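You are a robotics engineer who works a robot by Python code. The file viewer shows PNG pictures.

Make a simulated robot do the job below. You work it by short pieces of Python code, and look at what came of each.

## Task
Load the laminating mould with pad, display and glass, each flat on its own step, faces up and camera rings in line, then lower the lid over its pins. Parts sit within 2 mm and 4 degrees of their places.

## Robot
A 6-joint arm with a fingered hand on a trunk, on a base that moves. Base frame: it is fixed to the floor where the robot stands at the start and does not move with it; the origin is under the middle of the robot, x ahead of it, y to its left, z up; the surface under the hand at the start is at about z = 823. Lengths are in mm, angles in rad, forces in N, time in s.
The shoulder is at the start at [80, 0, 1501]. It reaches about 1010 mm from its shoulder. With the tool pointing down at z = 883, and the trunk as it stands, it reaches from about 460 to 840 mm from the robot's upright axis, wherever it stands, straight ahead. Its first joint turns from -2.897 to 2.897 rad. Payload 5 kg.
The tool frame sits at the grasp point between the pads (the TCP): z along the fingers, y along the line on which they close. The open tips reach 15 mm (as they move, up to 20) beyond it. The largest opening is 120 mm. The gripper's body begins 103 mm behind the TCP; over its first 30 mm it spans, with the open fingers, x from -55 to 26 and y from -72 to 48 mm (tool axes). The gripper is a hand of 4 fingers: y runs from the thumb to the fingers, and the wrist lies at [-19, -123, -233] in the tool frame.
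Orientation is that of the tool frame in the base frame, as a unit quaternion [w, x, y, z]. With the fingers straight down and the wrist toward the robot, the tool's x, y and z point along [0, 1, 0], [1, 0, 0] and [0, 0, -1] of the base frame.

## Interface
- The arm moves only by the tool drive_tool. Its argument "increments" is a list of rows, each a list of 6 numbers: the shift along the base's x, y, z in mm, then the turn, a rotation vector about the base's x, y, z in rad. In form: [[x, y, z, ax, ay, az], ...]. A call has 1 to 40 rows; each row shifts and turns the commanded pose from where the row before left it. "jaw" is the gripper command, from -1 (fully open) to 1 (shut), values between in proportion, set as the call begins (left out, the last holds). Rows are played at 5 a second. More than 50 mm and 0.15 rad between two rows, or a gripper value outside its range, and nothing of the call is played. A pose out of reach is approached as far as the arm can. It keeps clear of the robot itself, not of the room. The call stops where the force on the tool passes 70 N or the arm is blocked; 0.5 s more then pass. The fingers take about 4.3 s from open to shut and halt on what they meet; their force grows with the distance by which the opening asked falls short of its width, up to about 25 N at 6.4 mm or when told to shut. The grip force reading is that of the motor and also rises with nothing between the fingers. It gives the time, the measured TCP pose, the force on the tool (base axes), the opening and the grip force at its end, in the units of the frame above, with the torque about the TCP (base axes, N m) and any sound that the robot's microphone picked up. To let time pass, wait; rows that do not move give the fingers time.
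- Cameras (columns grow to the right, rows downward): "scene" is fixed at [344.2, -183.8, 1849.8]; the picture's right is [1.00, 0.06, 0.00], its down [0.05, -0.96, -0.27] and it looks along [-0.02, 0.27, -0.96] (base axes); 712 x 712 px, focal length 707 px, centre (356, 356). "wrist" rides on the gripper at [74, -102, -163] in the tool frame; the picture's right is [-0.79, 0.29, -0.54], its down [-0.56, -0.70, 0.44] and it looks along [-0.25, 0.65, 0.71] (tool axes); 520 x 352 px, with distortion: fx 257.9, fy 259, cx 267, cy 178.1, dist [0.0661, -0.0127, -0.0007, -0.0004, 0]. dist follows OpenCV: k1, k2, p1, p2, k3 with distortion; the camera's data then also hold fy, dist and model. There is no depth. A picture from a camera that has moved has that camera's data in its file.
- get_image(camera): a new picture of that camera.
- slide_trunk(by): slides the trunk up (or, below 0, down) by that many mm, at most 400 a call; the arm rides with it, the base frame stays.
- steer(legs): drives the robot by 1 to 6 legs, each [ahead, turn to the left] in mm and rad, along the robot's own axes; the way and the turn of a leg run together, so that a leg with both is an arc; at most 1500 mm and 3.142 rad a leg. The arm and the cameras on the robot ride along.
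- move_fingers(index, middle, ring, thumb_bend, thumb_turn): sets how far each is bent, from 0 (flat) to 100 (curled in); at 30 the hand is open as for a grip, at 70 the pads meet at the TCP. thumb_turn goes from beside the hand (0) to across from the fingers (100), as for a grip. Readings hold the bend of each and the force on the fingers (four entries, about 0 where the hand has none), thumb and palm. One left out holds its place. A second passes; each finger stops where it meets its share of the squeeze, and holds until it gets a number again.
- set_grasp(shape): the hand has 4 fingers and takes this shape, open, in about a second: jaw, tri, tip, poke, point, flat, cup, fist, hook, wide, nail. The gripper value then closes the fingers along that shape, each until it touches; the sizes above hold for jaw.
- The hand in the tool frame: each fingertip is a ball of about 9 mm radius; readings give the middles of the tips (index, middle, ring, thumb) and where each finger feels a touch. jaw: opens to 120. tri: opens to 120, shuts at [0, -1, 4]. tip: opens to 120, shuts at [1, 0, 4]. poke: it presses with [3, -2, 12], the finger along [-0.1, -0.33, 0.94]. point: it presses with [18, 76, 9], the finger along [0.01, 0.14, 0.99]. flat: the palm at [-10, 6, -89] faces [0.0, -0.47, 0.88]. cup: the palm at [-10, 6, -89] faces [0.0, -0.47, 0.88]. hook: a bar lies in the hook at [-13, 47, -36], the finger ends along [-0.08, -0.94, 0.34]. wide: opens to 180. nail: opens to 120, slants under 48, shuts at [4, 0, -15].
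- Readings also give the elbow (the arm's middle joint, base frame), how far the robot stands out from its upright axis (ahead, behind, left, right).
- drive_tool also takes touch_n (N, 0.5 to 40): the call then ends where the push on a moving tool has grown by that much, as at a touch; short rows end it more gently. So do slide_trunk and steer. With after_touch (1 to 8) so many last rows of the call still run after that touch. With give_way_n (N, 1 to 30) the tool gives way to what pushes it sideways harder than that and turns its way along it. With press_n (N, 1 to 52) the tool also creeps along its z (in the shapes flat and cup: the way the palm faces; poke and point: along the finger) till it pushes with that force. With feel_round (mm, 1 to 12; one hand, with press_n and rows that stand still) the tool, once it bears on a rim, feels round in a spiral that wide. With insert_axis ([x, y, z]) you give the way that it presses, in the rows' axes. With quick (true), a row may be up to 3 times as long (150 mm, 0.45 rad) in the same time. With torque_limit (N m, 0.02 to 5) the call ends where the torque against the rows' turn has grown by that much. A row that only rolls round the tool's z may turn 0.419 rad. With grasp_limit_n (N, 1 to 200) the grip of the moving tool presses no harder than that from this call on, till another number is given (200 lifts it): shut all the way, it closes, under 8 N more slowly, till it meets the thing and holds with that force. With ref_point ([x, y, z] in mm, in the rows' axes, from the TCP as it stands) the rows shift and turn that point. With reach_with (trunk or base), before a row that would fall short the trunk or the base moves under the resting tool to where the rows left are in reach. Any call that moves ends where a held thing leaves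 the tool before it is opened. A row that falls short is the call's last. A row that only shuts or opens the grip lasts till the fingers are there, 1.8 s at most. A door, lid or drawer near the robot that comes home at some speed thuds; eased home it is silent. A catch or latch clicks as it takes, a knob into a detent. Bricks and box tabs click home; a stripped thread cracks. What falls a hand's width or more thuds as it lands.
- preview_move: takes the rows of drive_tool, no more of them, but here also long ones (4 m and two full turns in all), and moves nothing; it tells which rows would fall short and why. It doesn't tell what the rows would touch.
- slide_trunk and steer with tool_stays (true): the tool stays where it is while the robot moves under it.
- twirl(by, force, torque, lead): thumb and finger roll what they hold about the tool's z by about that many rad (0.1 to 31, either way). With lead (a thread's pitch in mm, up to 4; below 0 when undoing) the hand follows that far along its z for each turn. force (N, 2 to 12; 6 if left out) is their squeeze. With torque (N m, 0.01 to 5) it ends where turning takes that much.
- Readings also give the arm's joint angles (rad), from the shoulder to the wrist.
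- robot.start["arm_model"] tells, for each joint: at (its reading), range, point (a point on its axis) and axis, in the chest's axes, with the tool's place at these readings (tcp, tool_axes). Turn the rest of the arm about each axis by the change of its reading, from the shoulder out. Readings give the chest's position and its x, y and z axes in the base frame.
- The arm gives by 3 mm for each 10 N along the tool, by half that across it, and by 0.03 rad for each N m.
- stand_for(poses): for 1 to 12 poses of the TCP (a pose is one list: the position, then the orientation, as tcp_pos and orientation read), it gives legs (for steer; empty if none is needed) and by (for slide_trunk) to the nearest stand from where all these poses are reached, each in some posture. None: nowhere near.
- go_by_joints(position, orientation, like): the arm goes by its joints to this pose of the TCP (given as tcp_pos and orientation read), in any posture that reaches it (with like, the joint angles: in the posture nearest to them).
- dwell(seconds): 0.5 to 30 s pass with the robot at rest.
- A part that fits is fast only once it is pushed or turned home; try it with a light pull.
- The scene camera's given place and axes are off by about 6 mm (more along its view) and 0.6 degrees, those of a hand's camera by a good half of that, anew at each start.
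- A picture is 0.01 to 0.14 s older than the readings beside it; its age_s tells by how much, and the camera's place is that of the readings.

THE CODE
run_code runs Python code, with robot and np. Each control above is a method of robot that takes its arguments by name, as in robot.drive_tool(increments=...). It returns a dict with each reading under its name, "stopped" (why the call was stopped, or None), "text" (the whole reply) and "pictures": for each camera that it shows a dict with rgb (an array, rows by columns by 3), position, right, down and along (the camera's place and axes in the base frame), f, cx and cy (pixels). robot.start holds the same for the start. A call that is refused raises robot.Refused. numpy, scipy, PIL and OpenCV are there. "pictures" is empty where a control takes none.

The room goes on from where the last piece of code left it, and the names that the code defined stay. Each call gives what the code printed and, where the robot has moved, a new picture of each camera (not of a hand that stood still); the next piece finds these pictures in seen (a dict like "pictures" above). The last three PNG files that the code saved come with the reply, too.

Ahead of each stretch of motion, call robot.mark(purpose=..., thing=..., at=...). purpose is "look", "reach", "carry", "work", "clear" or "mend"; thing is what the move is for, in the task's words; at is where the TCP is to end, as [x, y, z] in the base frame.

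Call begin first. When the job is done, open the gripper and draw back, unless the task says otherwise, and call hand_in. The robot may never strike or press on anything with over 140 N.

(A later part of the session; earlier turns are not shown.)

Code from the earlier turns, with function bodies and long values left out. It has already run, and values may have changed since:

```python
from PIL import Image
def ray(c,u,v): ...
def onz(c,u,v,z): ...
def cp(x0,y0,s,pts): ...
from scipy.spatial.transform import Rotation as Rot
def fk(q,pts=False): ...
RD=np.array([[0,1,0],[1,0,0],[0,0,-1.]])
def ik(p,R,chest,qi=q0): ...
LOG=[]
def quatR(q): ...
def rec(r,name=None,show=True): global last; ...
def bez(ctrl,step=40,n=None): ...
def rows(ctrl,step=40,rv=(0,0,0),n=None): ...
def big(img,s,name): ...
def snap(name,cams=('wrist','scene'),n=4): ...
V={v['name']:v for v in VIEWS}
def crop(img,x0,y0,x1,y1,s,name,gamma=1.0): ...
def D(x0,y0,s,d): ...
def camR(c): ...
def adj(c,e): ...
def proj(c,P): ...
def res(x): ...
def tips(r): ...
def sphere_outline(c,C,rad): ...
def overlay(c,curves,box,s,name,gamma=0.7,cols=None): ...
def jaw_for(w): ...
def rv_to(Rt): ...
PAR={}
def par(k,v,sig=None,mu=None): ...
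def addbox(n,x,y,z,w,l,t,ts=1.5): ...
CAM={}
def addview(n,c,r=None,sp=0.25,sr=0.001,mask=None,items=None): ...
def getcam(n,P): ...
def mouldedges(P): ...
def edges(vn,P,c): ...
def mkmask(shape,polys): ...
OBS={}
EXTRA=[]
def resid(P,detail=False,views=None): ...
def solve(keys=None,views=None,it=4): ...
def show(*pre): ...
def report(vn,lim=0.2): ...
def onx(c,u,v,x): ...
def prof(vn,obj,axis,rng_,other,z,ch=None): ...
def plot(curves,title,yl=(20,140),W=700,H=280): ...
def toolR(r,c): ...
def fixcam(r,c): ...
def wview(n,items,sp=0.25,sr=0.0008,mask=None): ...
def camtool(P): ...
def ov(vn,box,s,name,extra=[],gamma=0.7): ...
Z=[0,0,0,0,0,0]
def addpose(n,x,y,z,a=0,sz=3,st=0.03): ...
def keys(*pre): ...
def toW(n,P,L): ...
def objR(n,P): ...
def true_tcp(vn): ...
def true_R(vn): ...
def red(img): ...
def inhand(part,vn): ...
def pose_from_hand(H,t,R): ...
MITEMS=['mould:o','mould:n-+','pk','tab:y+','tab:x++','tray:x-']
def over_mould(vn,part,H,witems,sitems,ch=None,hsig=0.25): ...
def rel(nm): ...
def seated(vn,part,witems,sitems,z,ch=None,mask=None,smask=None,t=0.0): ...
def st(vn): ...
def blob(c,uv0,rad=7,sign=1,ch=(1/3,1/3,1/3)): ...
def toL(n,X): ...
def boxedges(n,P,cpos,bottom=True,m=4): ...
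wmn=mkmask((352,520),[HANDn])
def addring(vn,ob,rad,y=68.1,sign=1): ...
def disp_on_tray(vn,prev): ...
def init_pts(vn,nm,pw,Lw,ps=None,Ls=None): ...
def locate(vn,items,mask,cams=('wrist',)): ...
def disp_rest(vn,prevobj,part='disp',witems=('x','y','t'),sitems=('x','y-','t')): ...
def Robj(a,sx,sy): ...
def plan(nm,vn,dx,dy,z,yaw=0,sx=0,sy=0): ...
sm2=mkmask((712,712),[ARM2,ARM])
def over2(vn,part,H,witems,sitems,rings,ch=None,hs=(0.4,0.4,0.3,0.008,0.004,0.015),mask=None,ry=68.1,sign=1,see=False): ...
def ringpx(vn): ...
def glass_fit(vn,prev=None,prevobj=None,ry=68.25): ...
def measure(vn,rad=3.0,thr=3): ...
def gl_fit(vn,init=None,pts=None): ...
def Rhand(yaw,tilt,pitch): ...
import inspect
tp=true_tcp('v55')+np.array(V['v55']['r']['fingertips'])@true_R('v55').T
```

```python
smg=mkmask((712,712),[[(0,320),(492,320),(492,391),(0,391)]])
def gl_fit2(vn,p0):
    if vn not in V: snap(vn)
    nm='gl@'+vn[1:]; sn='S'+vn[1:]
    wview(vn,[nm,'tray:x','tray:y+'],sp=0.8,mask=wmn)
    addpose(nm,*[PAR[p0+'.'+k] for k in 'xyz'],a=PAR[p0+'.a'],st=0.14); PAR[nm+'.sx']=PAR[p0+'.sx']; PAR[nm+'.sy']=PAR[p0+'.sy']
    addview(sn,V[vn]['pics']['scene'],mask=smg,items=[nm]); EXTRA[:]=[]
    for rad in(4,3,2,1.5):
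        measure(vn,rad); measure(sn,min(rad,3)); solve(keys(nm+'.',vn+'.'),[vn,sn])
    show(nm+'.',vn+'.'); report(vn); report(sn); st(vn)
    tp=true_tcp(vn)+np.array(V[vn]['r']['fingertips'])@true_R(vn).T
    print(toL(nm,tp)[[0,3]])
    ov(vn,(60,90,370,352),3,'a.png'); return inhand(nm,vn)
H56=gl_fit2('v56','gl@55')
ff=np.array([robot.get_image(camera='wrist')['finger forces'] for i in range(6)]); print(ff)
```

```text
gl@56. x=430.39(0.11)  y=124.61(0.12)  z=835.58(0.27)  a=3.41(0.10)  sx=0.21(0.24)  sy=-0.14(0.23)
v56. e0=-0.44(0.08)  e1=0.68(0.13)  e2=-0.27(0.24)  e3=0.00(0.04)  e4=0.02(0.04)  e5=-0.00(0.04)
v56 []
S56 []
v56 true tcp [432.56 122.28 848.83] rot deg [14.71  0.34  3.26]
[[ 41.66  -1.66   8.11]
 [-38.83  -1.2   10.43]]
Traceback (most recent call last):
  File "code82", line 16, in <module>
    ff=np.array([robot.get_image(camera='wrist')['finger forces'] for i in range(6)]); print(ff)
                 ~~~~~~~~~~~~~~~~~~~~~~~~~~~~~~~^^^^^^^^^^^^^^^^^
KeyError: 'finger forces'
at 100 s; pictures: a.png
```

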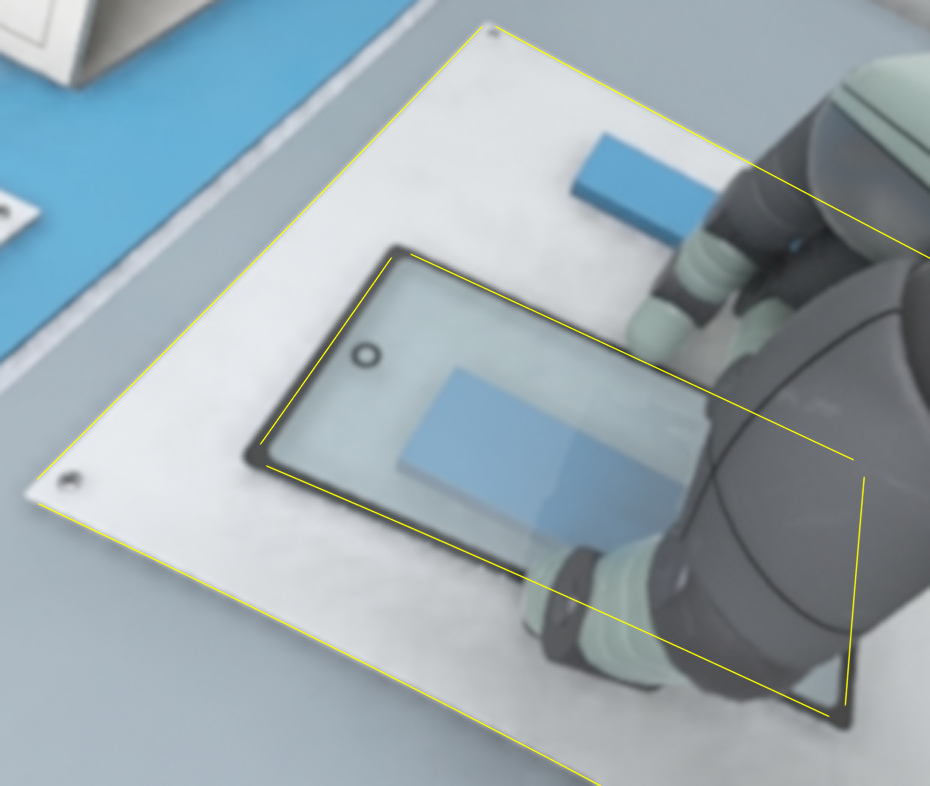

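```python
for k in ['v%d'%i for i in range(36,57)]:
    if k in CAM:
        r=CAM[k]['r']; R=true_R(k)
        print(k,r['time'],true_tcp(k).round(2),'y-axis slope deg %.2f'%np.degrees(np.arcsin(R[2,1])),'x-axis slope %.2f'%np.degrees(np.arcsin(R[2,0])),r['width'],r['finger forces'][0],r['finger forces'][4],r['bend'])
        for nm in ('gl@'+k[1:],'di@'+k[1:],'disp@'+k[1:],'dis@'+k[1:]):
            if nm+'.x' in PAR:
                H=inhand(nm,k); print('    ',nm,[round(PAR[nm+'.'+q],2) for q in 'xyz'],np.degrees([PAR[nm+'.'+q] for q in('a','sx','sy')]).round(2),'inhand',H[0].round(2),np.degrees(Rot.from_matrix(H[1]@RD).as_rotvec()).round(2))
print(sorted(set(k.split('.')[0] for k in PAR)))
```

```text
v36 66.5 [530.4  126.08 855.73] y-axis slope deg 0.60 x-axis slope 0.00 52.9 0.0 0.0 [53.0, 94.0, 96.0, 51.0, 100.0]
v37 67.2 [530.4  126.08 855.72] y-axis slope deg 0.60 x-axis slope 0.01 53.9 0.1 0.0 [52.0, 93.0, 95.0, 52.0, 100.0]
v38 69.6 [532.65 126.17 849.85] y-axis slope deg 0.54 x-axis slope -0.01 54.0 0.4 0.7 [51.0, 93.0, 95.0, 52.0, 100.0]
     disp@38 [np.float64(530.26), np.float64(121.44), np.float64(836.3)] [-5.31  1.12  0.03] inhand [-4.93 -2.09 13.54] [-0.59  0.03  0.15]
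v39 71.8 [532.51 125.99 850.6 ] y-axis slope deg 0.60 x-axis slope 0.03 44.0 5.8 6.8 [55.0, 100.0, 100.0, 55.0, 100.0]
     disp@39 [np.float64(530.56), np.float64(121.47), np.float64(836.05)] [-5.18  0.08 -0.33] inhand [-4.69 -1.68 14.53] [ 0.51 -0.35 -0.06]
v40 73.5 [531.74 125.12 860.43] y-axis slope deg 0.51 x-axis slope 0.01 43.3 5.1 5.2 [54.0, 100.0, 100.0, 55.0, 100.0]
     disp@40 [np.float64(529.95), np.float64(120.57), np.float64(845.62)] [-4.99  0.16 -3.87] inhand [-4.69 -1.5  14.8 ] [ 0.34 -3.88 -0.18]
v41 74.5 [531.55 125.08 860.41] y-axis slope deg 0.51 x-axis slope 0.01 43.3 5.1 5.2 [54.0, 100.0, 100.0, 55.0, 100.0]
     disp@41 [np.float64(529.78), np.float64(120.53), np.float64(845.58)] [-4.99  0.2  -3.88] inhand [-4.69 -1.49 14.82] [ 0.31 -3.89 -0.18]
v42 77.7 [296.16   2.72 863.46] y-axis slope deg 0.29 x-axis slope 2.13 43.3 5.1 5.2 [54.0, 100.0, 100.0, 55.0, 100.0]
     disp@42 [np.float64(293.92), np.float64(-1.4), np.float64(849.85)] [-0.21 -0.22 -2.  ] inhand [-4.65 -2.26 13.44] [ 0.52 -4.13 -0.37]
v43 78.9 [293.99   0.05 853.77] y-axis slope deg 0.24 x-axis slope 2.10 43.3 5.2 5.3 [54.0, 100.0, 100.0, 55.0, 100.0]
     disp@43 [np.float64(291.84), np.float64(-4.02), np.float64(840.02)] [-0.15 -0.27 -1.7 ] inhand [-4.59 -2.16 13.58] [ 0.52 -3.8  -0.44]
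v44 79.5 [293.27  -0.06 853.75] y-axis slope deg 0.30 x-axis slope 2.09 43.3 5.1 5.2 [54.0, 100.0, 100.0, 55.0, 100.0]
     disp@44 [np.float64(291.42), np.float64(-4.18), np.float64(840.0)] [-0.1  -0.22 -2.03] inhand [-4.64 -1.88 13.57] [ 0.52 -4.12 -0.51]
v45 80.1 [293.26  -0.14 852.57] y-axis slope deg 0.30 x-axis slope 2.12 43.3 5.1 5.2 [54.0, 100.0, 100.0, 55.0, 100.0]
     disp@45 [np.float64(291.37), np.float64(-4.29), np.float64(838.83)] [-0.07 -0.23 -2.07] inhand [-4.67 -1.92 13.57] [ 0.53 -4.18 -0.51]
v46 82.0 [293.66  -0.57 849.08] y-axis slope deg 0.34 x-axis slope 2.10 43.3 7.5 5.5 [54.0, 100.0, 100.0, 55.0, 100.0]
     disp@46 [np.float64(291.73), np.float64(-4.52), np.float64(835.5)] [-0.07 -0.16 -0.54] inhand [-4.46 -1.97 13.42] [ 0.51 -2.64 -0.5 ]
v47 83.0 [293.61  -0.67 848.91] y-axis slope deg 0.27 x-axis slope 2.10 62.6 0.1 0.0 [48.0, 93.0, 95.0, 50.0, 100.0]
     disp@47 [np.float64(291.74), np.float64(-4.47), np.float64(835.03)] [-0.07 -0.15 -0.09] inhand [-4.32 -1.9  13.72] [ 0.43 -2.19 -0.5 ]
v48 85.2 [423.84 126.83 854.52] y-axis slope deg 0.58 x-axis slope 0.43 59.2 0.1 0.0 [49.0, 93.0, 95.0, 50.0, 100.0]
v49 87.5 [422.11 127.1  848.28] y-axis slope deg 0.62 x-axis slope 0.50 59.0 0.7 1.4 [49.0, 93.0, 95.0, 50.0, 100.0]
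v50 89.5 [422.44 126.93 848.65] y-axis slope deg 0.70 x-axis slope 0.48 50.0 7.3 8.5 [53.0, 100.0, 100.0, 53.0, 100.0]
     gl@50 [np.float64(419.89), np.float64(121.74), np.float64(835.74)] [-0.13 -0.04  0.14] inhand [-5.29 -2.73 12.84] [ 0.74 -0.35  0.32]
v51 90.8 [422.1  126.97 859.25] y-axis slope deg 0.69 x-axis slope 0.51 49.1 6.0 7.4 [53.0, 100.0, 100.0, 53.0, 100.0]
     gl@51 [np.float64(418.97), np.float64(122.06), np.float64(846.53)] [ -0.08  -0.94 -11.73] inhand [-5.01 -3.3  12.64] [  1.65 -12.23   0.09]
v52 92.3 [422.35 126.98 849.96] y-axis slope deg 0.71 x-axis slope 0.59 49.5 6.9 22.4 [53.0, 100.0, 100.0, 53.0, 100.0]
     gl@52 [np.float64(419.23), np.float64(122.13), np.float64(837.22)] [-0.06 -0.55 -1.36] inhand [-4.97 -3.29 12.64] [ 1.26 -1.95  0.28]
v53 93.3 [422.28 127.07 849.39] y-axis slope deg 0.63 x-axis slope 0.50 60.4 0.0 0.1 [49.0, 93.0, 95.0, 50.0, 100.0]
     gl@53 [np.float64(420.22), np.float64(122.1), np.float64(835.75)] [0.21 0.25 0.03] inhand [-5.08 -2.22 13.57] [ 0.38 -0.47  0.03]
v54 95.4 [422.31 127.15 849.77] y-axis slope deg 0.70 x-axis slope 0.47 42.5 0.9 0.3 [57.0, 97.0, 99.0, 56.0, 100.0]
     gl@54 [np.float64(430.47), np.float64(124.45), np.float64(835.79)] [ 3.41 -1.23  0.12] inhand [-2.85  7.98 14.06] [ 1.94 -0.36 -3.16]
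v55 97.9 [432.49 121.84 853.67] y-axis slope deg 0.13 x-axis slope 14.74 57.5 0.0 0.0 [49.0, 93.0, 95.0, 52.0, 100.0]
     gl@55 [np.float64(430.41), np.float64(124.65), np.float64(835.63)] [3.49 0.02 0.01] inhand [-1.76 -1.95 18.18] [  0.13 -14.74  -0.18]
v56 99.8 [432.56 122.28 848.83] y-axis slope deg 0.08 x-axis slope 14.72 59.1 0.1 0.6 [49.0, 93.0, 95.0, 50.0, 100.0]
     gl@56 [np.float64(430.39), np.float64(124.61), np.float64(835.58)] [ 3.41  0.21 -0.14] inhand [-1.   -2.05 13.43] [ -0.11 -14.85  -0.16]
['disp', 'disp@23', 'disp@24', 'disp@27', 'disp@31', 'disp@32', 'disp@33', 'disp@38', 'disp@39', 'disp@40', 'disp@41', 'disp@42', 'disp@43', 'disp@44', 'disp@45', 'disp@46', 'disp@47', 'es0', 'es1', 'es2', 'es3', 'es4', 'es5', 'ew0', 'ew1', 'ew2', 'ew3', 'ew4', 'ew5', 'fl', 'gl', 'gl@0', 'gl@50', 'gl@51', 'gl@52', 'gl@53', 'gl@54', 'gl@55', 'gl@56', 'glass', 'glass@49', 'glass@50', 'glass@51', 'lid', 'mould', 'nt', 'pad', 'pad@11', 'pad@13', 'pad@14', 'pad@15', 'pad@16', 'pad@17', 'pad@18', 'pad@19', 'pad@6', 'pad@7', 'pad@9', 'pads', 'pads@20', 'pk', 'rest', 'tab', 'tail', 'tray', 'v1', 'v10', 'v11', 'v13', 'v14', 'v15', 'v16', 'v17', 'v18', 'v19', 'v2', 'v20', 'v21', 'v22', 'v23', 'v24', 'v27', 'v28', 'v29', 'v3', 'v30', 'v31', 'v32', 'v33', 'v34', 'v35', 'v36', 'v37', 'v38', 'v39', 'v4', 'v40', 'v41', 'v42', 'v43', 'v44', 'v45', 'v46', 'v47', 'v48', 'v49', 'v5', 'v50', 'v51', 'v52', 'v53', 'v54', 'v55', 'v56', 'v6', 'v7', 'v9']
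at 100 s; pictures: none, as the robot has not moved
```

```python
r=rec(robot.drive_tool(increments=[Z]*5,jaw=jaw_for(44.5),grasp_limit_n=6.5))
snap('v57'); H57=gl_fit2('v57','gl@56'); print(H57[0],np.degrees(Rot.from_matrix(H57[1]@RD).as_rotvec())); print(r['text'])
```

```text
{'stopped': None, 'time': 101.9, 'tcp_pos': [433.2, 121.7, 849.1], 'orientation': [-0.093, 0.681, 0.721, 0.089], 'wrist_force': [0.5, 0.0, 1.0], 'ft_torque': [0.02, 0.02, 0.0], 'width': 47.4, 'gripper_force': 5.8, 'finger forces': [8.5, 0.0, 0.0, 0.0, 6.9, 0.0], 'fingertips': [[-0.5, 32.9, 5.2], [-11.2, -2.3, -68.7], [-33.0, -5.7, -77.1], [0.2, -35.7, 3.7]]}
gl@57. x=430.23(0.11)  y=123.77(0.13)  z=835.64(0.27)  a=3.62(0.10)  sx=-0.38(0.24)  sy=0.42(0.23)
v57. e0=-0.50(0.08)  e1=-0.39(0.13)  e2=-0.53(0.24)  e3=0.00(0.04)  e4=0.02(0.04)  e5=-0.03(0.04)
v57 []
S57 []
v57 true tcp [432.7  121.31 848.57] rot deg [14.8   0.29  3.28]
[[ 35.17  -1.9    8.1 ]
 [-33.43  -1.19   9.1 ]]
[-0.79 -2.36 13.16] [  0.56 -14.37  -0.27]
time: 101.9
tcp_pos: [433.2, 121.7, 849.1]
orientation: [-0.093, 0.681, 0.721, 0.089]
wrist_force: [0.5, 0.0, 1.0]
mean force: [0.17, 0.16, 1.58]
ft_torque: [0.02, 0.02, 0.0]
width: 47.4
gripper_force: 5.8
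shape: tip
bend: [53.0, 100.0, 100.0, 54.0, 100.0]
finger forces: [8.5, 0.0, 0.0, 0.0, 6.9, 0.0]
fingertips: [[-0.5, 32.9, 5.2], [-11.2, -2.3, -68.7], [-33.0, -5.7, -77.1], [0.2, -35.7, 3.7]]
touch: [[-4.9, 34.9, 13.5], -, -, [-4.7, -38.5, 12.3]]
joint angles: [-0.086, 0.117, 0.0, 1.473, 0.234, -0.935, 0.038]
elbow: [-25.8, 6.3, 1101.1]
joints allow a turn about the tool's z of: [2.269, -1.745]
trunk travel left (down, up): [-780.0, 60.0]
robot x, y, heading: [-187.9, -0.6, 0.0]
stands out: [684.0, 296.0, 338.0, 338.0]
chest position: [-190.8, 0.3, 1499.7]
chest axes: [[1.0, -0.0018, 0.0001], [0.0018, 1.0, 0.0], [-0.0001, 0.0, 1.0]]
at 102 s; pictures: scene, wrist, a.png
```

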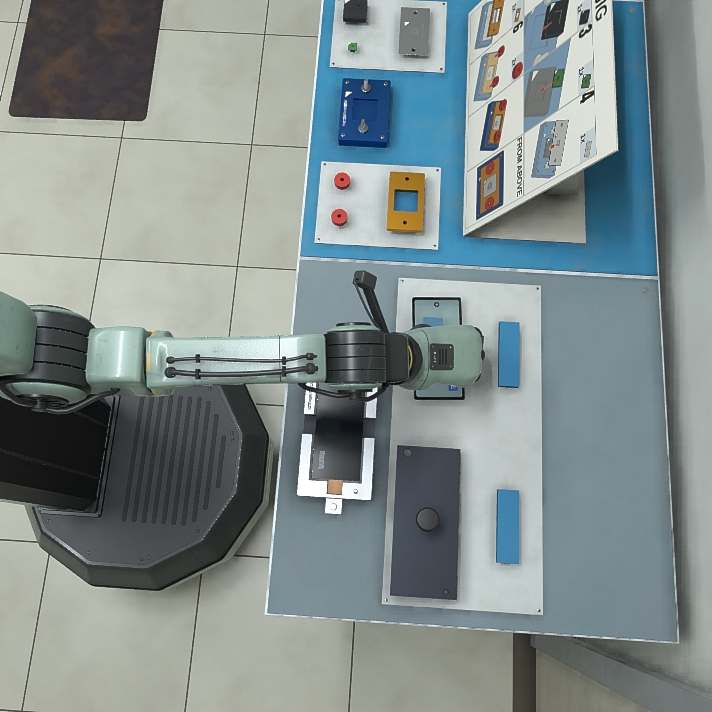

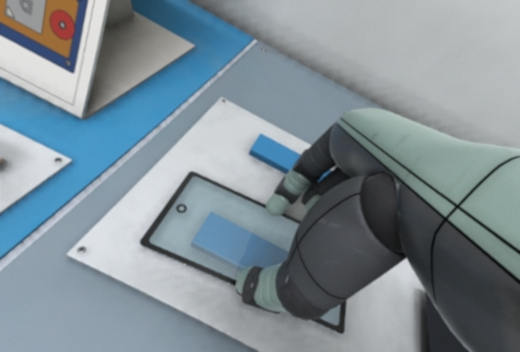

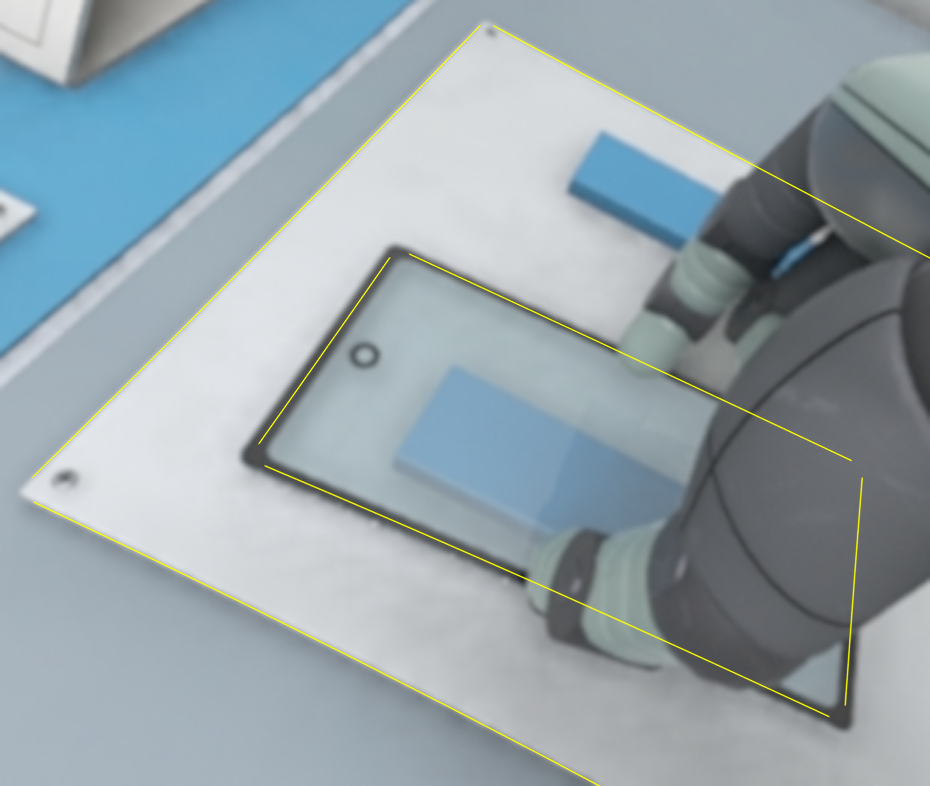

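```python
robot.mark(purpose='carry',thing='glass',at=[430,121.7,858])
r=rec(robot.drive_tool(increments=[[0,0,1.2,0,0,0],[-0.3,0,2,0,0,0],[-0.8,0,2.6,0,0,0],[-1.4,0,3,0,0,0]]))
snap('v58'); H58=gl_fit('v58',H57); print(H58[0],np.degrees(Rot.from_matrix(H58[1]@RD).as_rotvec())); print(r['touch'])
```

```text
{'stopped': None, 'time': 103.1, 'tcp_pos': [429.1, 120.7, 856.6], 'orientation': [-0.092, 0.681, 0.721, 0.089], 'wrist_force': [-0.1, -0.3, -0.3], 'ft_torque': [-0.03, -0.01, 0.02], 'width': 46.5, 'gripper_force': 6.6, 'finger forces': [7.2, 0.0, 0.1, 0.0, 7.2, 0.0], 'fingertips': [[-0.5, 32.9, 5.2], [-11.2, -2.3, -68.7], [-33.8, -4.4, -77.1], [-0.2, -36.1, 3.9]]}
gl@58. x=427.36(0.11)  y=124.40(0.13)  z=842.81(0.28)  a=3.59(0.10)  sx=-0.13(0.25)  sy=-1.43(0.24)
v58. e0=0.80(0.08)  e1=1.47(0.14)  e2=-0.58(0.25)  e3=0.01(0.04)  e4=0.03(0.04)  e5=-0.01(0.04)
v58 []
S58 []
v58 true tcp [429.9  122.17 856.02] rot deg [14.7   0.23  3.26]
[-1.06 -2.44 13.37] [-0.21 -1.76 -0.07]
[-1.06 -2.44 13.37] [  0.35 -16.13  -0.3 ]
[[0.8, 35.1, 15.1], None, None, [0.4, -38.7, 13.9]]
at 103 s; pictures: scene, wrist, a.png
```

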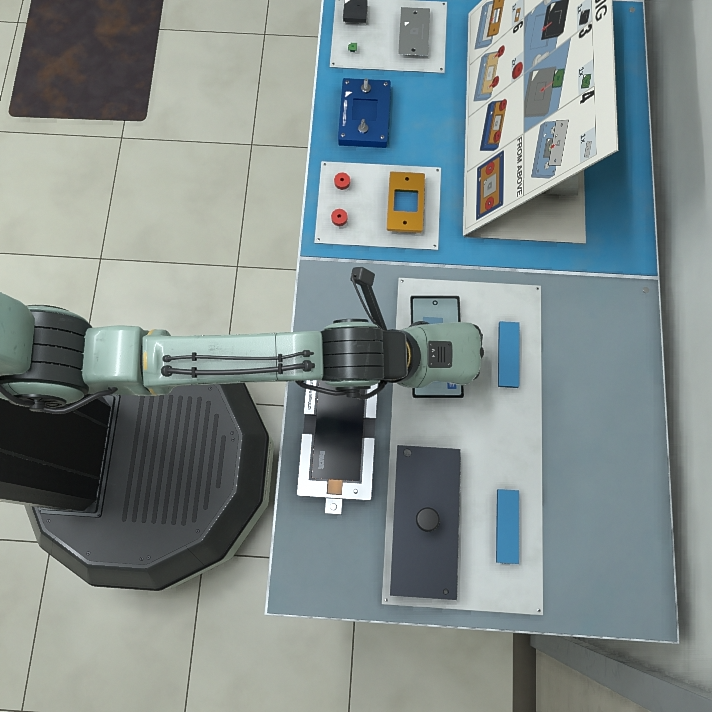

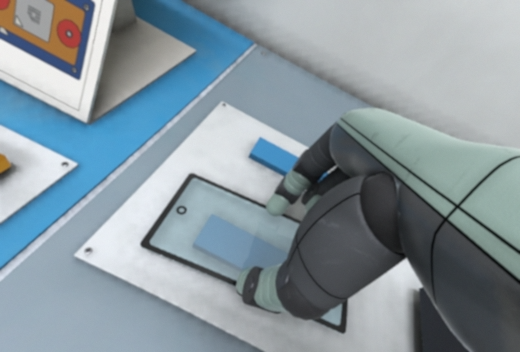

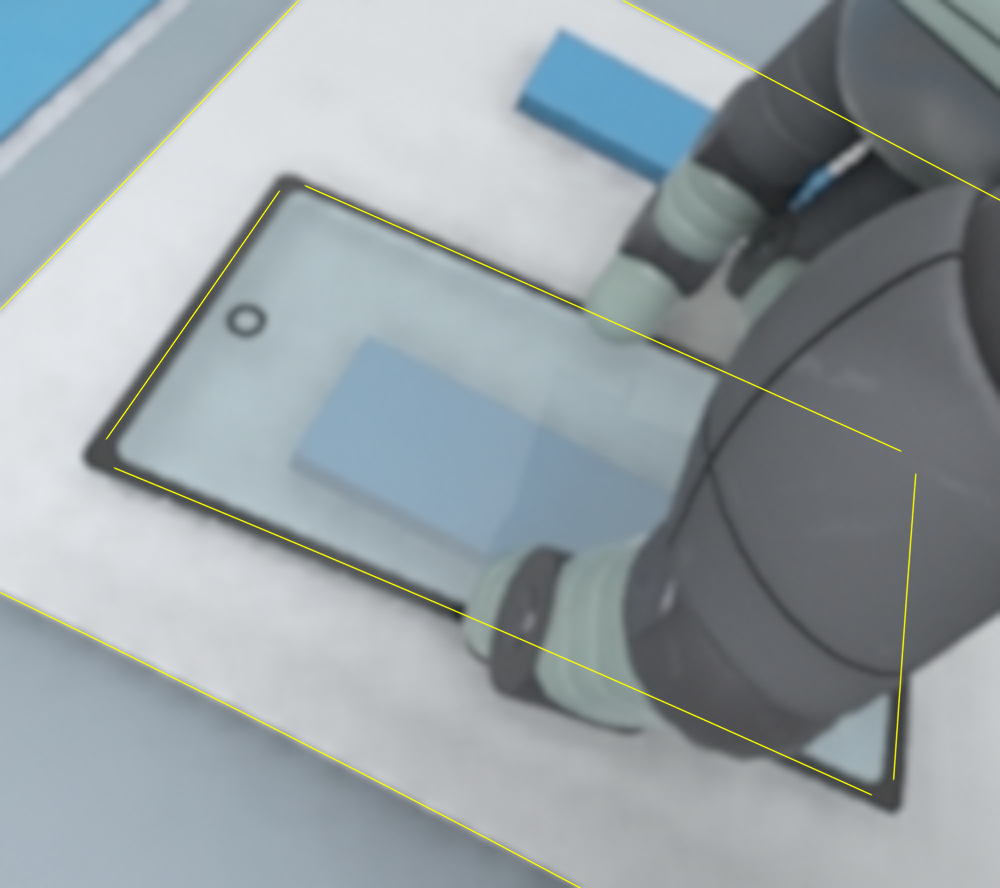

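```python
print(MITEMS)
t,rv=plan('gl@58','v58',2.5,2.2,849.5,yaw=0.3,sx=0,sy=-1.4)
d=t-true_tcp('v58'); print(t,d,np.degrees(rv))
show('gl.','pk.','mould.','nt.')
Image.fromarray((sm2*255).astype(np.uint8)).crop((270,330,420,530)).resize((600,800)).save('a.png')
```

```text
['mould:o', 'mould:n-+', 'pk', 'tab:y+', 'tab:x++', 'tray:x-']
[296.27  -4.29 862.71] [-133.63 -126.46    6.7 ] [ 0.04 -0.12 -3.23]
gl. w=70.92(0.11)  l=154.89(0.15)  t=2.00(0.00)
pk. w=75.36(0.13)  l=160.48(0.25)
mould. x=291.39(0.60)  y=-4.12(0.57)  z=839.39(0.40)  a=0.05(0.08)  w=104.58(0.17)  l=204.46(0.32)  t=14.00(1.50)
nt. w=29.34(0.13)
at 103 s; pictures: a.png
```

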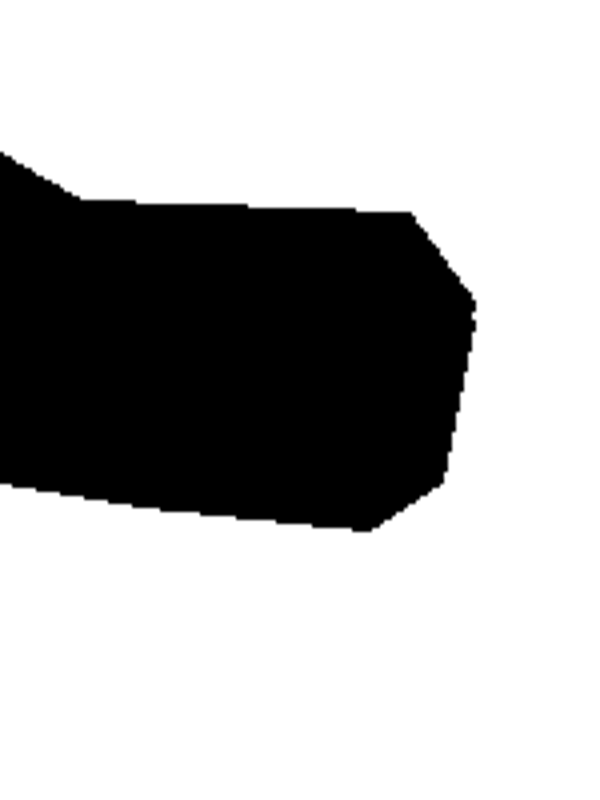

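```python
t,rv=plan('gl@58','v58',2.5,2.2,849.5,yaw=0.0,sx=0,sy=-1.4)
d=t-true_tcp('v58')
R_=rows([[0,0,0],[-8,-8,32],d+[16,16,28],d],rv=rv,n=15)
P=true_tcp('v58')+np.cumsum(np.array(R_)[:,:3],axis=0); print(P.round(0).tolist())
print(robot.preview_move(increments=R_)['text'][:300])
robot.mark(purpose='carry',thing='glass',at=[float(x) for x in t])
r=rec(robot.drive_tool(increments=R_)); print(r['touch'])
snap('v59')
crop(V['v59']['pics']['scene']['avg'],270,330,420,530,5,'b.png',0.8)
crop(V['v59']['pics']['wrist']['avg'],90,120,370,352,4,'a.png',0.7)
```

```text
[[429.0, 121.0, 858.0], [426.0, 118.0, 863.0], [419.0, 112.0, 869.0], [410.0, 103.0, 874.0], [398.0, 92.0, 878.0], [385.0, 80.0, 880.0], [371.0, 67.0, 882.0], [357.0, 53.0, 882.0], [343.0, 40.0, 881.0], [330.0, 28.0, 880.0], [318.0, 17.0, 877.0], [309.0, 8.0, 873.0], [302.0, 1.0, 869.0], [297.0, -3.0, 865.0], [296.0, -4.0, 863.0]]
every row is in reach
fingertips at the last pose, as now bent (base frame): [[329.0, -3.0, 859.0], [293.0, -33.0, 928.0], [291.0, -56.0, 930.0], [260.0, -4.0, 860.0]]
{'stopped': None, 'time': 106.4, 'tcp_pos': [296.3, -6.1, 863.9], 'orientation': [-0.092, 0.701, 0.701, 0.092], 'wrist_force': [0.0, 0.1, -0.4], 'ft_torque': [0.06, 0.01, 0.02], 'width': 46.3, 'gripper_force': 6.4, 'finger forces': [6.0, 0.1, 0.0, 0.0, 5.0, 0.1], 'fingertips': [[0.5, 30.3, 4.7], [-11.2, -2.3, -68.7], [-33.8, -4.4, -77.1], [1.1, -33.2, 3.5]]}
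[[-4.3, 33.0, 11.8], None, None, [-5.0, -38.0, 11.5]]
at 106 s; pictures: scene, wrist, b.png, a.png
```

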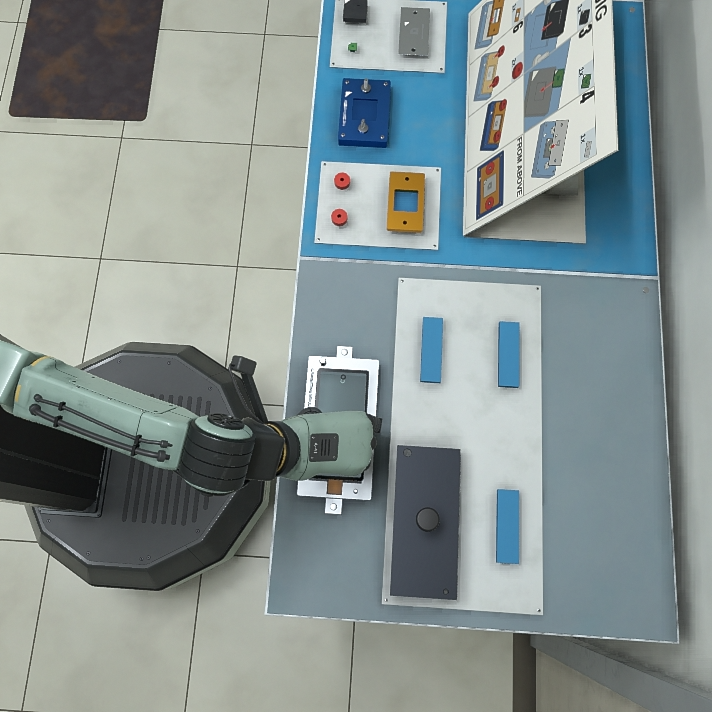

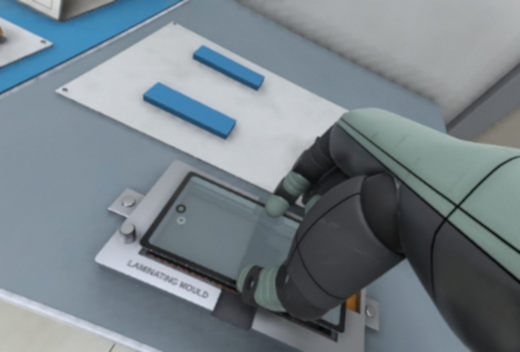

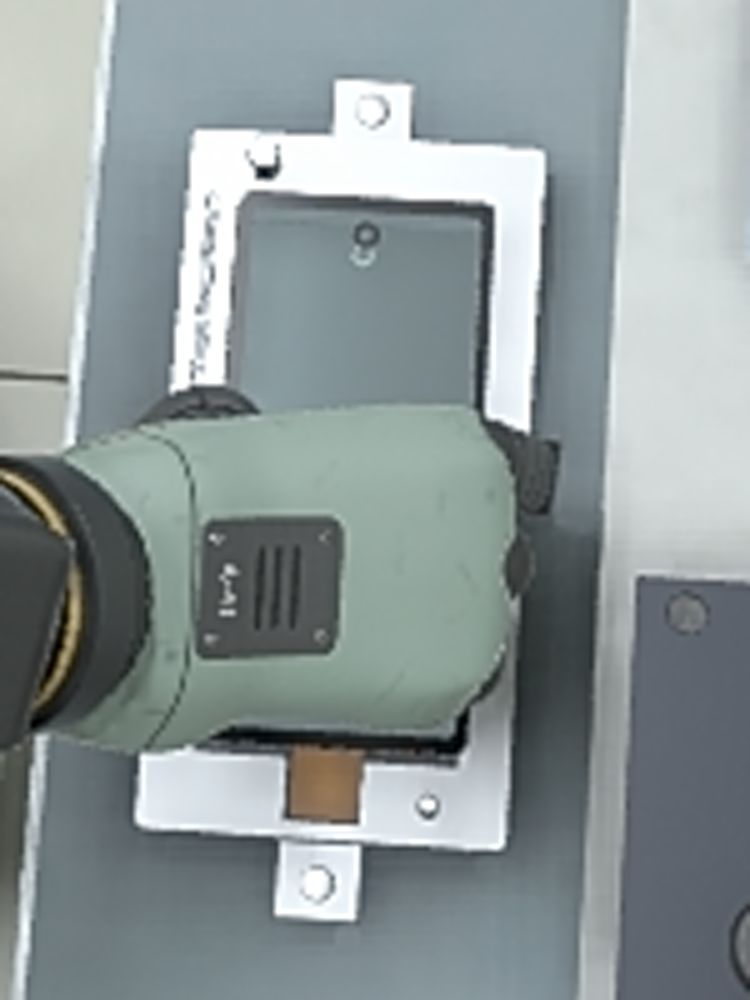

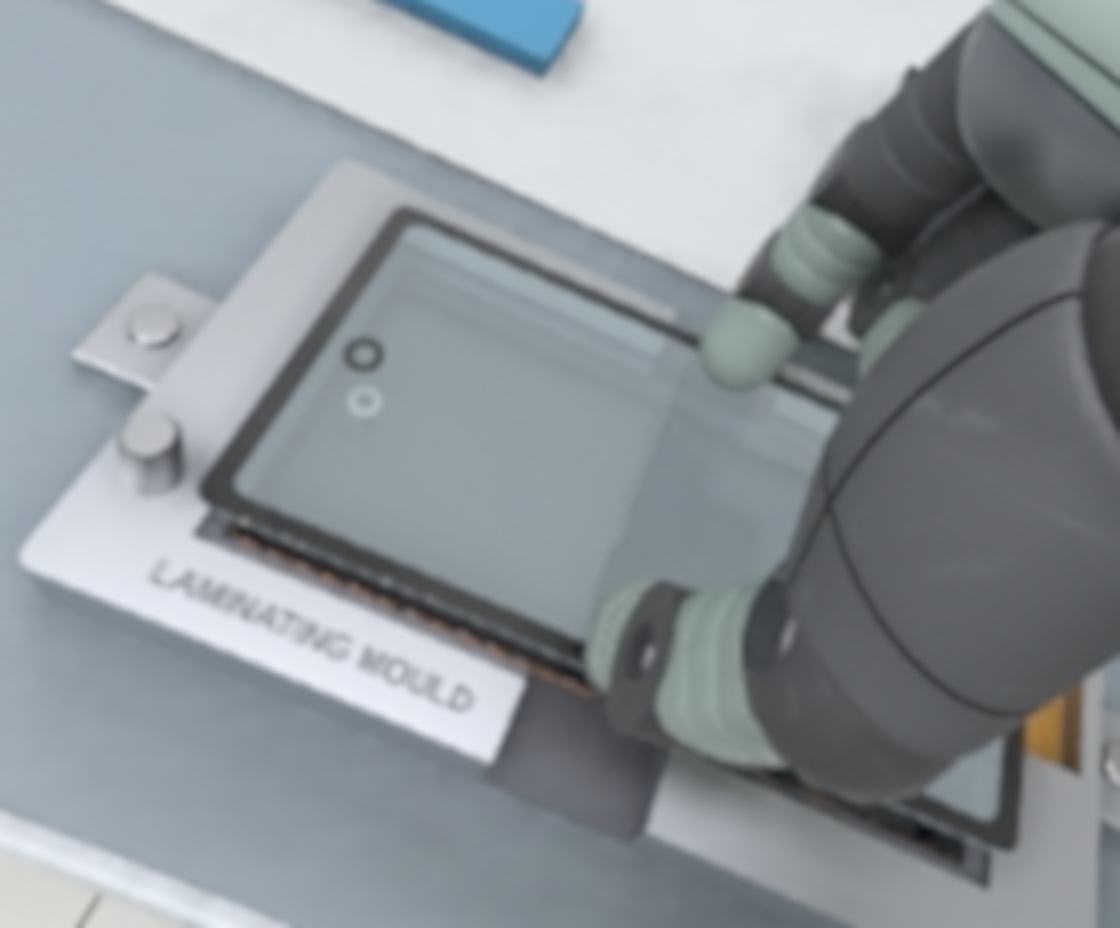

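```python
sm2=mkmask((712,712),[[(0,380),(270,415),(300,405),(370,408),(385,415),(380,460),(366,479),(300,483),(0,500)]])
```

```text
at 106 s; pictures: none, as the robot has not moved
```

```python
print(list(mouldedges(PAR).keys()))
def ringuv(vn,nm,rad=7,y=68.2):
    c=getcam(vn,PAR); return blob(CAM[vn]['c'],proj(c,toW(nm,PAR,[0,y,PAR[nm+'.z']])),rad,-1),proj(c,toW(nm,PAR,[0,y,PAR[nm+'.z']]))
for k in('55','56','57','58'):
    print(k,ringuv('v'+k,'gl@'+k), ringuv('S'+k,'gl@'+k,4) if 'S'+k in CAM else '')
```

```text
['mould:ox++', 'mould:oy++', 'pk:x++', 'pk:y++', 'mould:n++', 'tab:x++', 'mould:ox+-', 'mould:oy+-', 'pk:x+-', 'pk:y+-', 'mould:n+-', 'tab:x+-', 'tab:y+', 'fl:n+', 'mould:ox-+', 'mould:oy-+', 'pk:x-+', 'pk:y-+', 'mould:n-+', 'tab:x-+', 'mould:ox--', 'mould:oy--', 'pk:x--', 'pk:y--', 'mould:n--', 'tab:x--', 'tab:y-', 'fl:n-']
55 (array([180.28, 210.63]), array([180.54, 210.59])) 
56 (array([181.3 , 207.97]), array([181.5 , 208.05])) (array([436.24, 303.59]), array([436.38, 303.53]))
57 (array([180.71, 207.98]), array([181.08, 207.96])) (array([436.13, 303.93]), array([436.14, 303.88]))
58 (array([180.85, 209.61]), array([181.06, 209.62])) (array([434.71, 302.23]), array([434.62, 302.27]))
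at 106 s; pictures: none, as the robot has not moved
```

```python
GM=['mould:ox-','mould:oy+','mould:oy-+','mould:n-+','pk:x-+','pk:x--','tab:y+','tab:x++','tray:x-']
def over3(vn,H,mit=GM,wit=('x+','y+','y-'),sring=3,hs=(0.3,0.3,0.25,0.005,0.004,0.012)):
    if vn not in V: snap(vn)
    nm='gl@'+vn[1:]; sn='S'+vn[1:]
    wview(vn,mit+[nm+':'+e for e in wit],sp=0.9,mask=wmn); CAM[vn]['held']=nm
    p,a,sx,sy=pose_from_hand(H,true_tcp(vn),true_R(vn))
    addpose(nm,*p,a=a,st=0.14); PAR[nm+'.sx']=sx; PAR[nm+'.sy']=sy
    addview(sn,V[vn]['pics']['scene'],mask=sm2,items=[])
    def con(P):
        t=np.array(CAM[vn]['r']['tcp_pos'])+[P['%s.e%d'%(vn,i)] for i in range(3)]
        R=Rot.from_rotvec([P['%s.e%d'%(vn,i)] for i in (3,4,5)]).as_matrix()@CAM[vn]['c']['toolR']
        p,a,sx,sy=pose_from_hand(H,t,R)
        return np.array([P[nm+'.x']-p[0],P[nm+'.y']-p[1],P[nm+'.z']-p[2],P[nm+'.a']-a,P[nm+'.sx']-sx,P[nm+'.sy']-sy])/hs
    EXTRA[:]=[con]
    CAM[vn]['items']=mit
    for rad in (3.5,2): measure(vn,rad); solve(keys(nm+'.',vn+'.'),[vn],it=3)
    CAM[vn]['items']=mit+[nm+':'+e for e in wit]
    uv=ringuv(vn,nm,6)[0]+[0.25,0]
    fw=lambda P:(proj(getcam(vn,P),toW(nm,P,[0,68.2,P[nm+'.z']]))-uv)/0.2
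    EXTRA.append(fw)
    for rad in(2,1.5):
        measure(vn,rad); solve(keys(nm+'.',vn+'.'),[vn],it=3)
    show(nm+'.',vn+'.'); report(vn); st(vn); print('hand con',con(PAR)*hs*[1,1,1,57,57,57],'ring w',fw(PAR)*0.2,'ring s',ringuv(sn,nm,sring))
    rel(nm); return nm
def glout(nm,dz=0):
    z=PAR[nm+'.z']+dz; c=np.array([[-37.15,-79.65,z],[37.15,-79.65,z],[37.15,79.65,z],[-37.15,79.65,z],[-37.15,-79.65,z]]); t=np.linspace(0,1,20)[:,None]
    return [toW(nm,PAR,c[i]+t*(c[i+1]-c[i])) for i in range(4)]
nm=over3('v59',H58)
ov('v59',(90,120,370,352),4,'a.png')
ov('S59',(290,345,390,505),6,'b.png',extra=glout(nm))
```

```text
gl@59. x=293.71(0.22)  y=-2.38(0.15)  z=851.19(0.26)  a=0.52(0.18)  sx=-0.24(0.20)  sy=-0.07(0.32)
v59. e0=-0.38(0.07)  e1=0.65(0.08)  e2=0.03(0.21)  e3=-0.02(0.04)  e4=0.02(0.04)  e5=0.05(0.03)
v59 []
v59 true tcp [295.92  -5.45 863.93] rot deg [15.04 -0.02  0.1 ]
hand con [0.23 0.63 0.45 0.09 0.04 1.02] ring w [-0.07 -0.07] ring s (array([342.98, 376.43]), array([342.87, 376.56]))
gl@59 minus mould: dx 2.31 dy 1.74 dz(top) 11.80 yaw 0.47 deg
at 106 s; pictures: a.png, b.png
```

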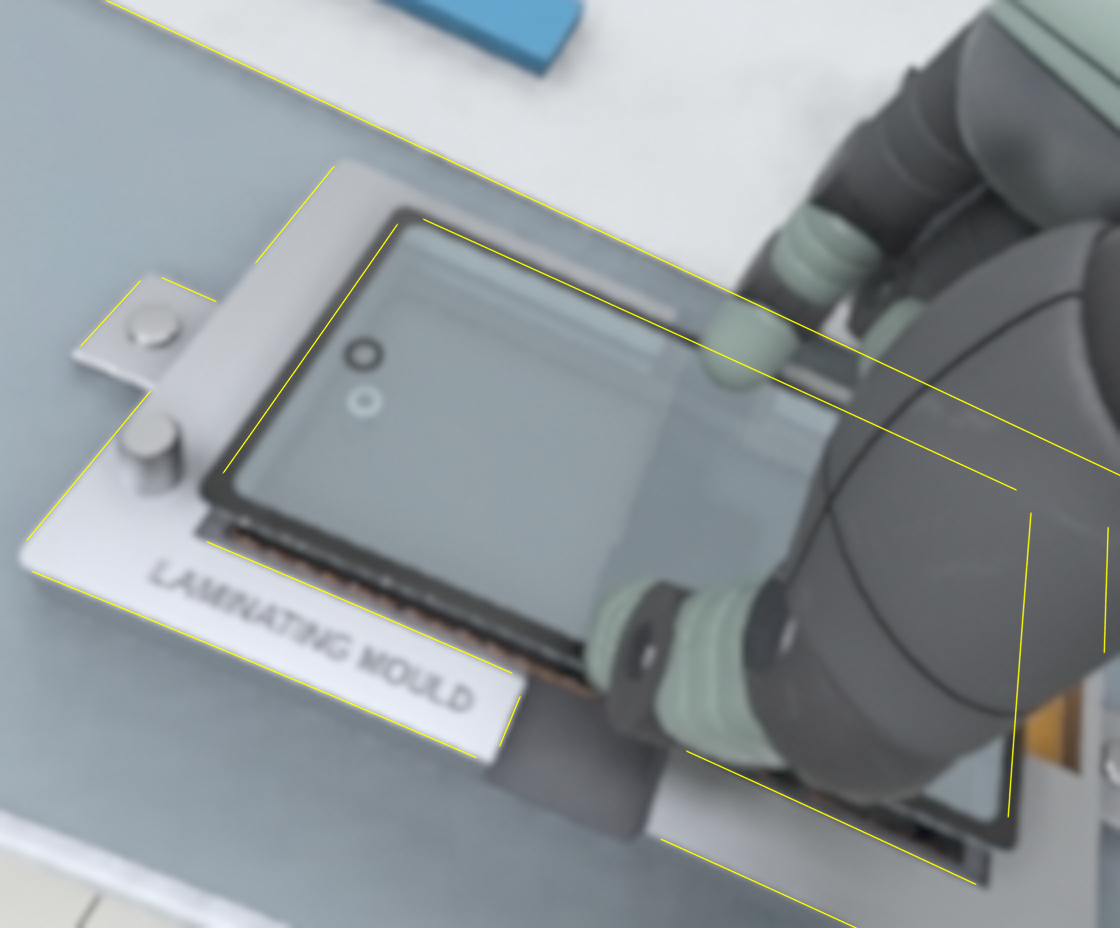

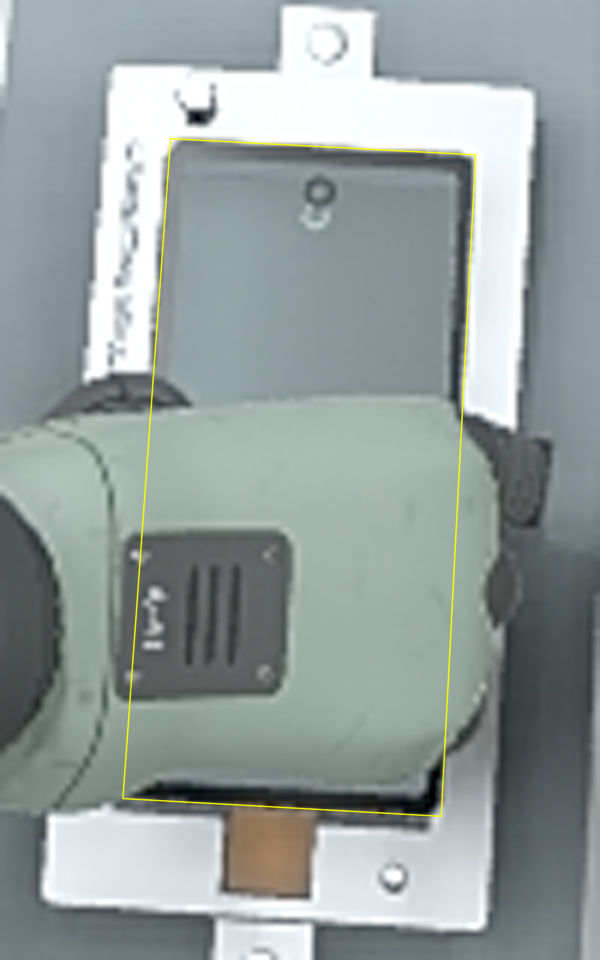

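```python
nm=over3('v59',H57,hs=(0.5,0.6,0.25,0.008,0.005,0.03))
H59=inhand(nm,'v59'); print(H59[0],np.degrees(Rot.from_matrix(H59[1]@RD).as_rotvec()))
for k in ('57','58','59'):
    print(k,ringuv('v'+k,'gl@'+k,6)[0],{e.split(':')[1]:(len(o),o[:,1:3].mean(0).round(2)) for e,o in OBS['v'+k].items() if e.startswith('gl@')})
a=[V[k]['pics']['wrist']['avg'] for k in('v57','v58','v59')]
crop(np.concatenate([np.concatenate([x[290:345,310:365] for x in a],1),np.concatenate([x[215:270,130:185] for x in a],1),np.concatenate([x[160:215,170:225] for x in a],1)],0),0,0,165,165,6,'a.png',0.7)
```

```text
gl@59. x=293.75(0.27)  y=-2.41(0.19)  z=851.25(0.27)  a=0.67(0.22)  sx=-0.45(0.24)  sy=0.15(0.42)
v59. e0=-0.38(0.07)  e1=0.65(0.08)  e2=0.03(0.21)  e3=-0.02(0.04)  e4=0.02(0.04)  e5=0.05(0.03)
v59 []
v59 true tcp [295.92  -5.45 863.93] rot deg [15.04 -0.02  0.1 ]
hand con [ 0.19  0.4   0.23  0.23  0.04 -0.51] ring w [-0.08 -0.12] ring s (array([342.98, 376.43]), array([342.78, 376.53]))
gl@59 minus mould: dx 2.36 dy 1.70 dz(top) 11.86 yaw 0.61 deg
[-0.35 -2.17 13.04] [  0.55 -14.89  -0.5 ]
57 [180.71 207.99] {'x+': (33, array([229.66, 189.83])), 'y+': (31, array([169.2 , 204.23])), 'x-': (39, array([217.05, 275.01])), 'y-': (6, array([341.79, 317.02]))}
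58 [180.86 209.6 ] {'x+': (33, array([229.55, 190.87])), 'y+': (31, array([169.26, 206.09])), 'x-': (39, array([217.35, 275.86])), 'y-': (6, array([343.45, 316.77]))}
59 [180.36 208.19] {'x+': (34, array([230.14, 190.06])), 'y+': (31, array([168.56, 204.39])), 'y-': (6, array([342.19, 315.9 ]))}
at 106 s; pictures: a.png
```

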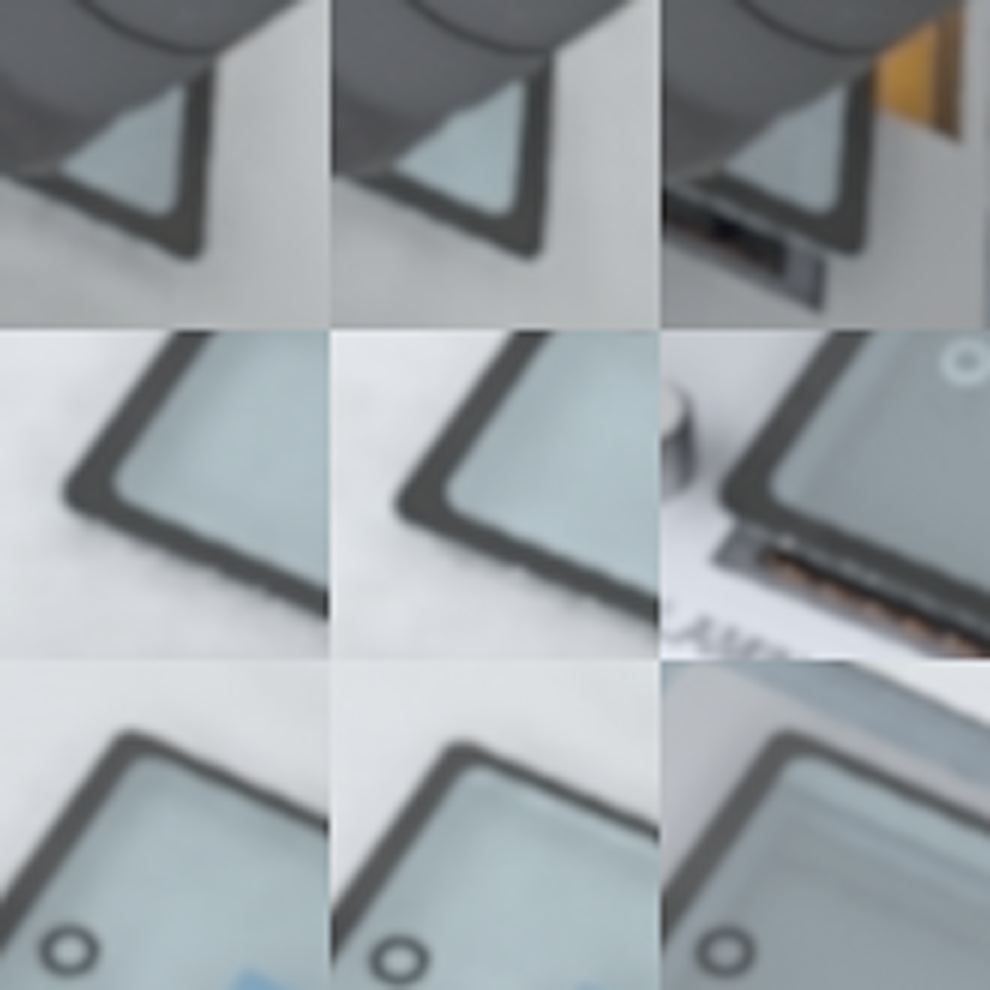

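```python
t=true_tcp('v59')+[-2.1,-1.4,-8.4]
robot.mark(purpose='carry',thing='glass',at=[293.6,-7.1,850.2])
r=rec(robot.drive_tool(increments=rows([[0,0,0],[-2.1,-1.4,-8.4]],rv=np.radians([-0.2,-0.1,-0.5]),n=4))); print(r['touch'])
nm=over3('v60',H59,hs=(0.4,0.5,0.25,0.006,0.005,0.02))
ov('v60',(90,120,370,352),4,'a.png')
ov('S60',(290,345,390,505),6,'b.png',extra=glout(nm))
```

```text
{'stopped': None, 'time': 107.5, 'tcp_pos': [294.7, -7.5, 855.9], 'orientation': [-0.092, 0.704, 0.698, 0.093], 'wrist_force': [-0.2, 0.8, -0.5], 'ft_torque': [-0.04, 0.0, -0.03], 'width': 47.1, 'gripper_force': 6.4, 'finger forces': [5.4, 0.0, 0.0, 0.1, 4.6, 0.0], 'fingertips': [[0.8, 29.0, 4.3], [-11.2, -2.3, -68.7], [-33.8, -4.4, -77.1], [0.6, -33.1, 2.5]]}
[[2.1, 33.5, 12.7], None, None, [3.3, -37.9, 12.5]]
gl@60. x=292.18(0.26)  y=-3.63(0.18)  z=843.86(0.26)  a=0.20(0.20)  sx=-0.55(0.24)  sy=-0.23(0.39)
v60. e0=-0.84(0.07)  e1=0.69(0.07)  e2=0.16(0.20)  e3=-0.02(0.04)  e4=0.01(0.04)  e5=0.04(0.03)
v60 [('pk:x--', 11, -0.25, 0.07)]
v60 true tcp [293.86  -6.81 856.06] rot deg [14.99  0.01 -0.36]
hand con [ 0.48  0.13  0.48 -0.02 -0.01 -0.33] ring w [-0.09 -0.06] ring s (array([342.02, 378.35]), array([342.16, 378.59]))
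gl@60 minus mould: dx 0.79 dy 0.49 dz(top) 4.47 yaw 0.15 deg
at 108 s; pictures: scene, wrist, a.png, b.png
```

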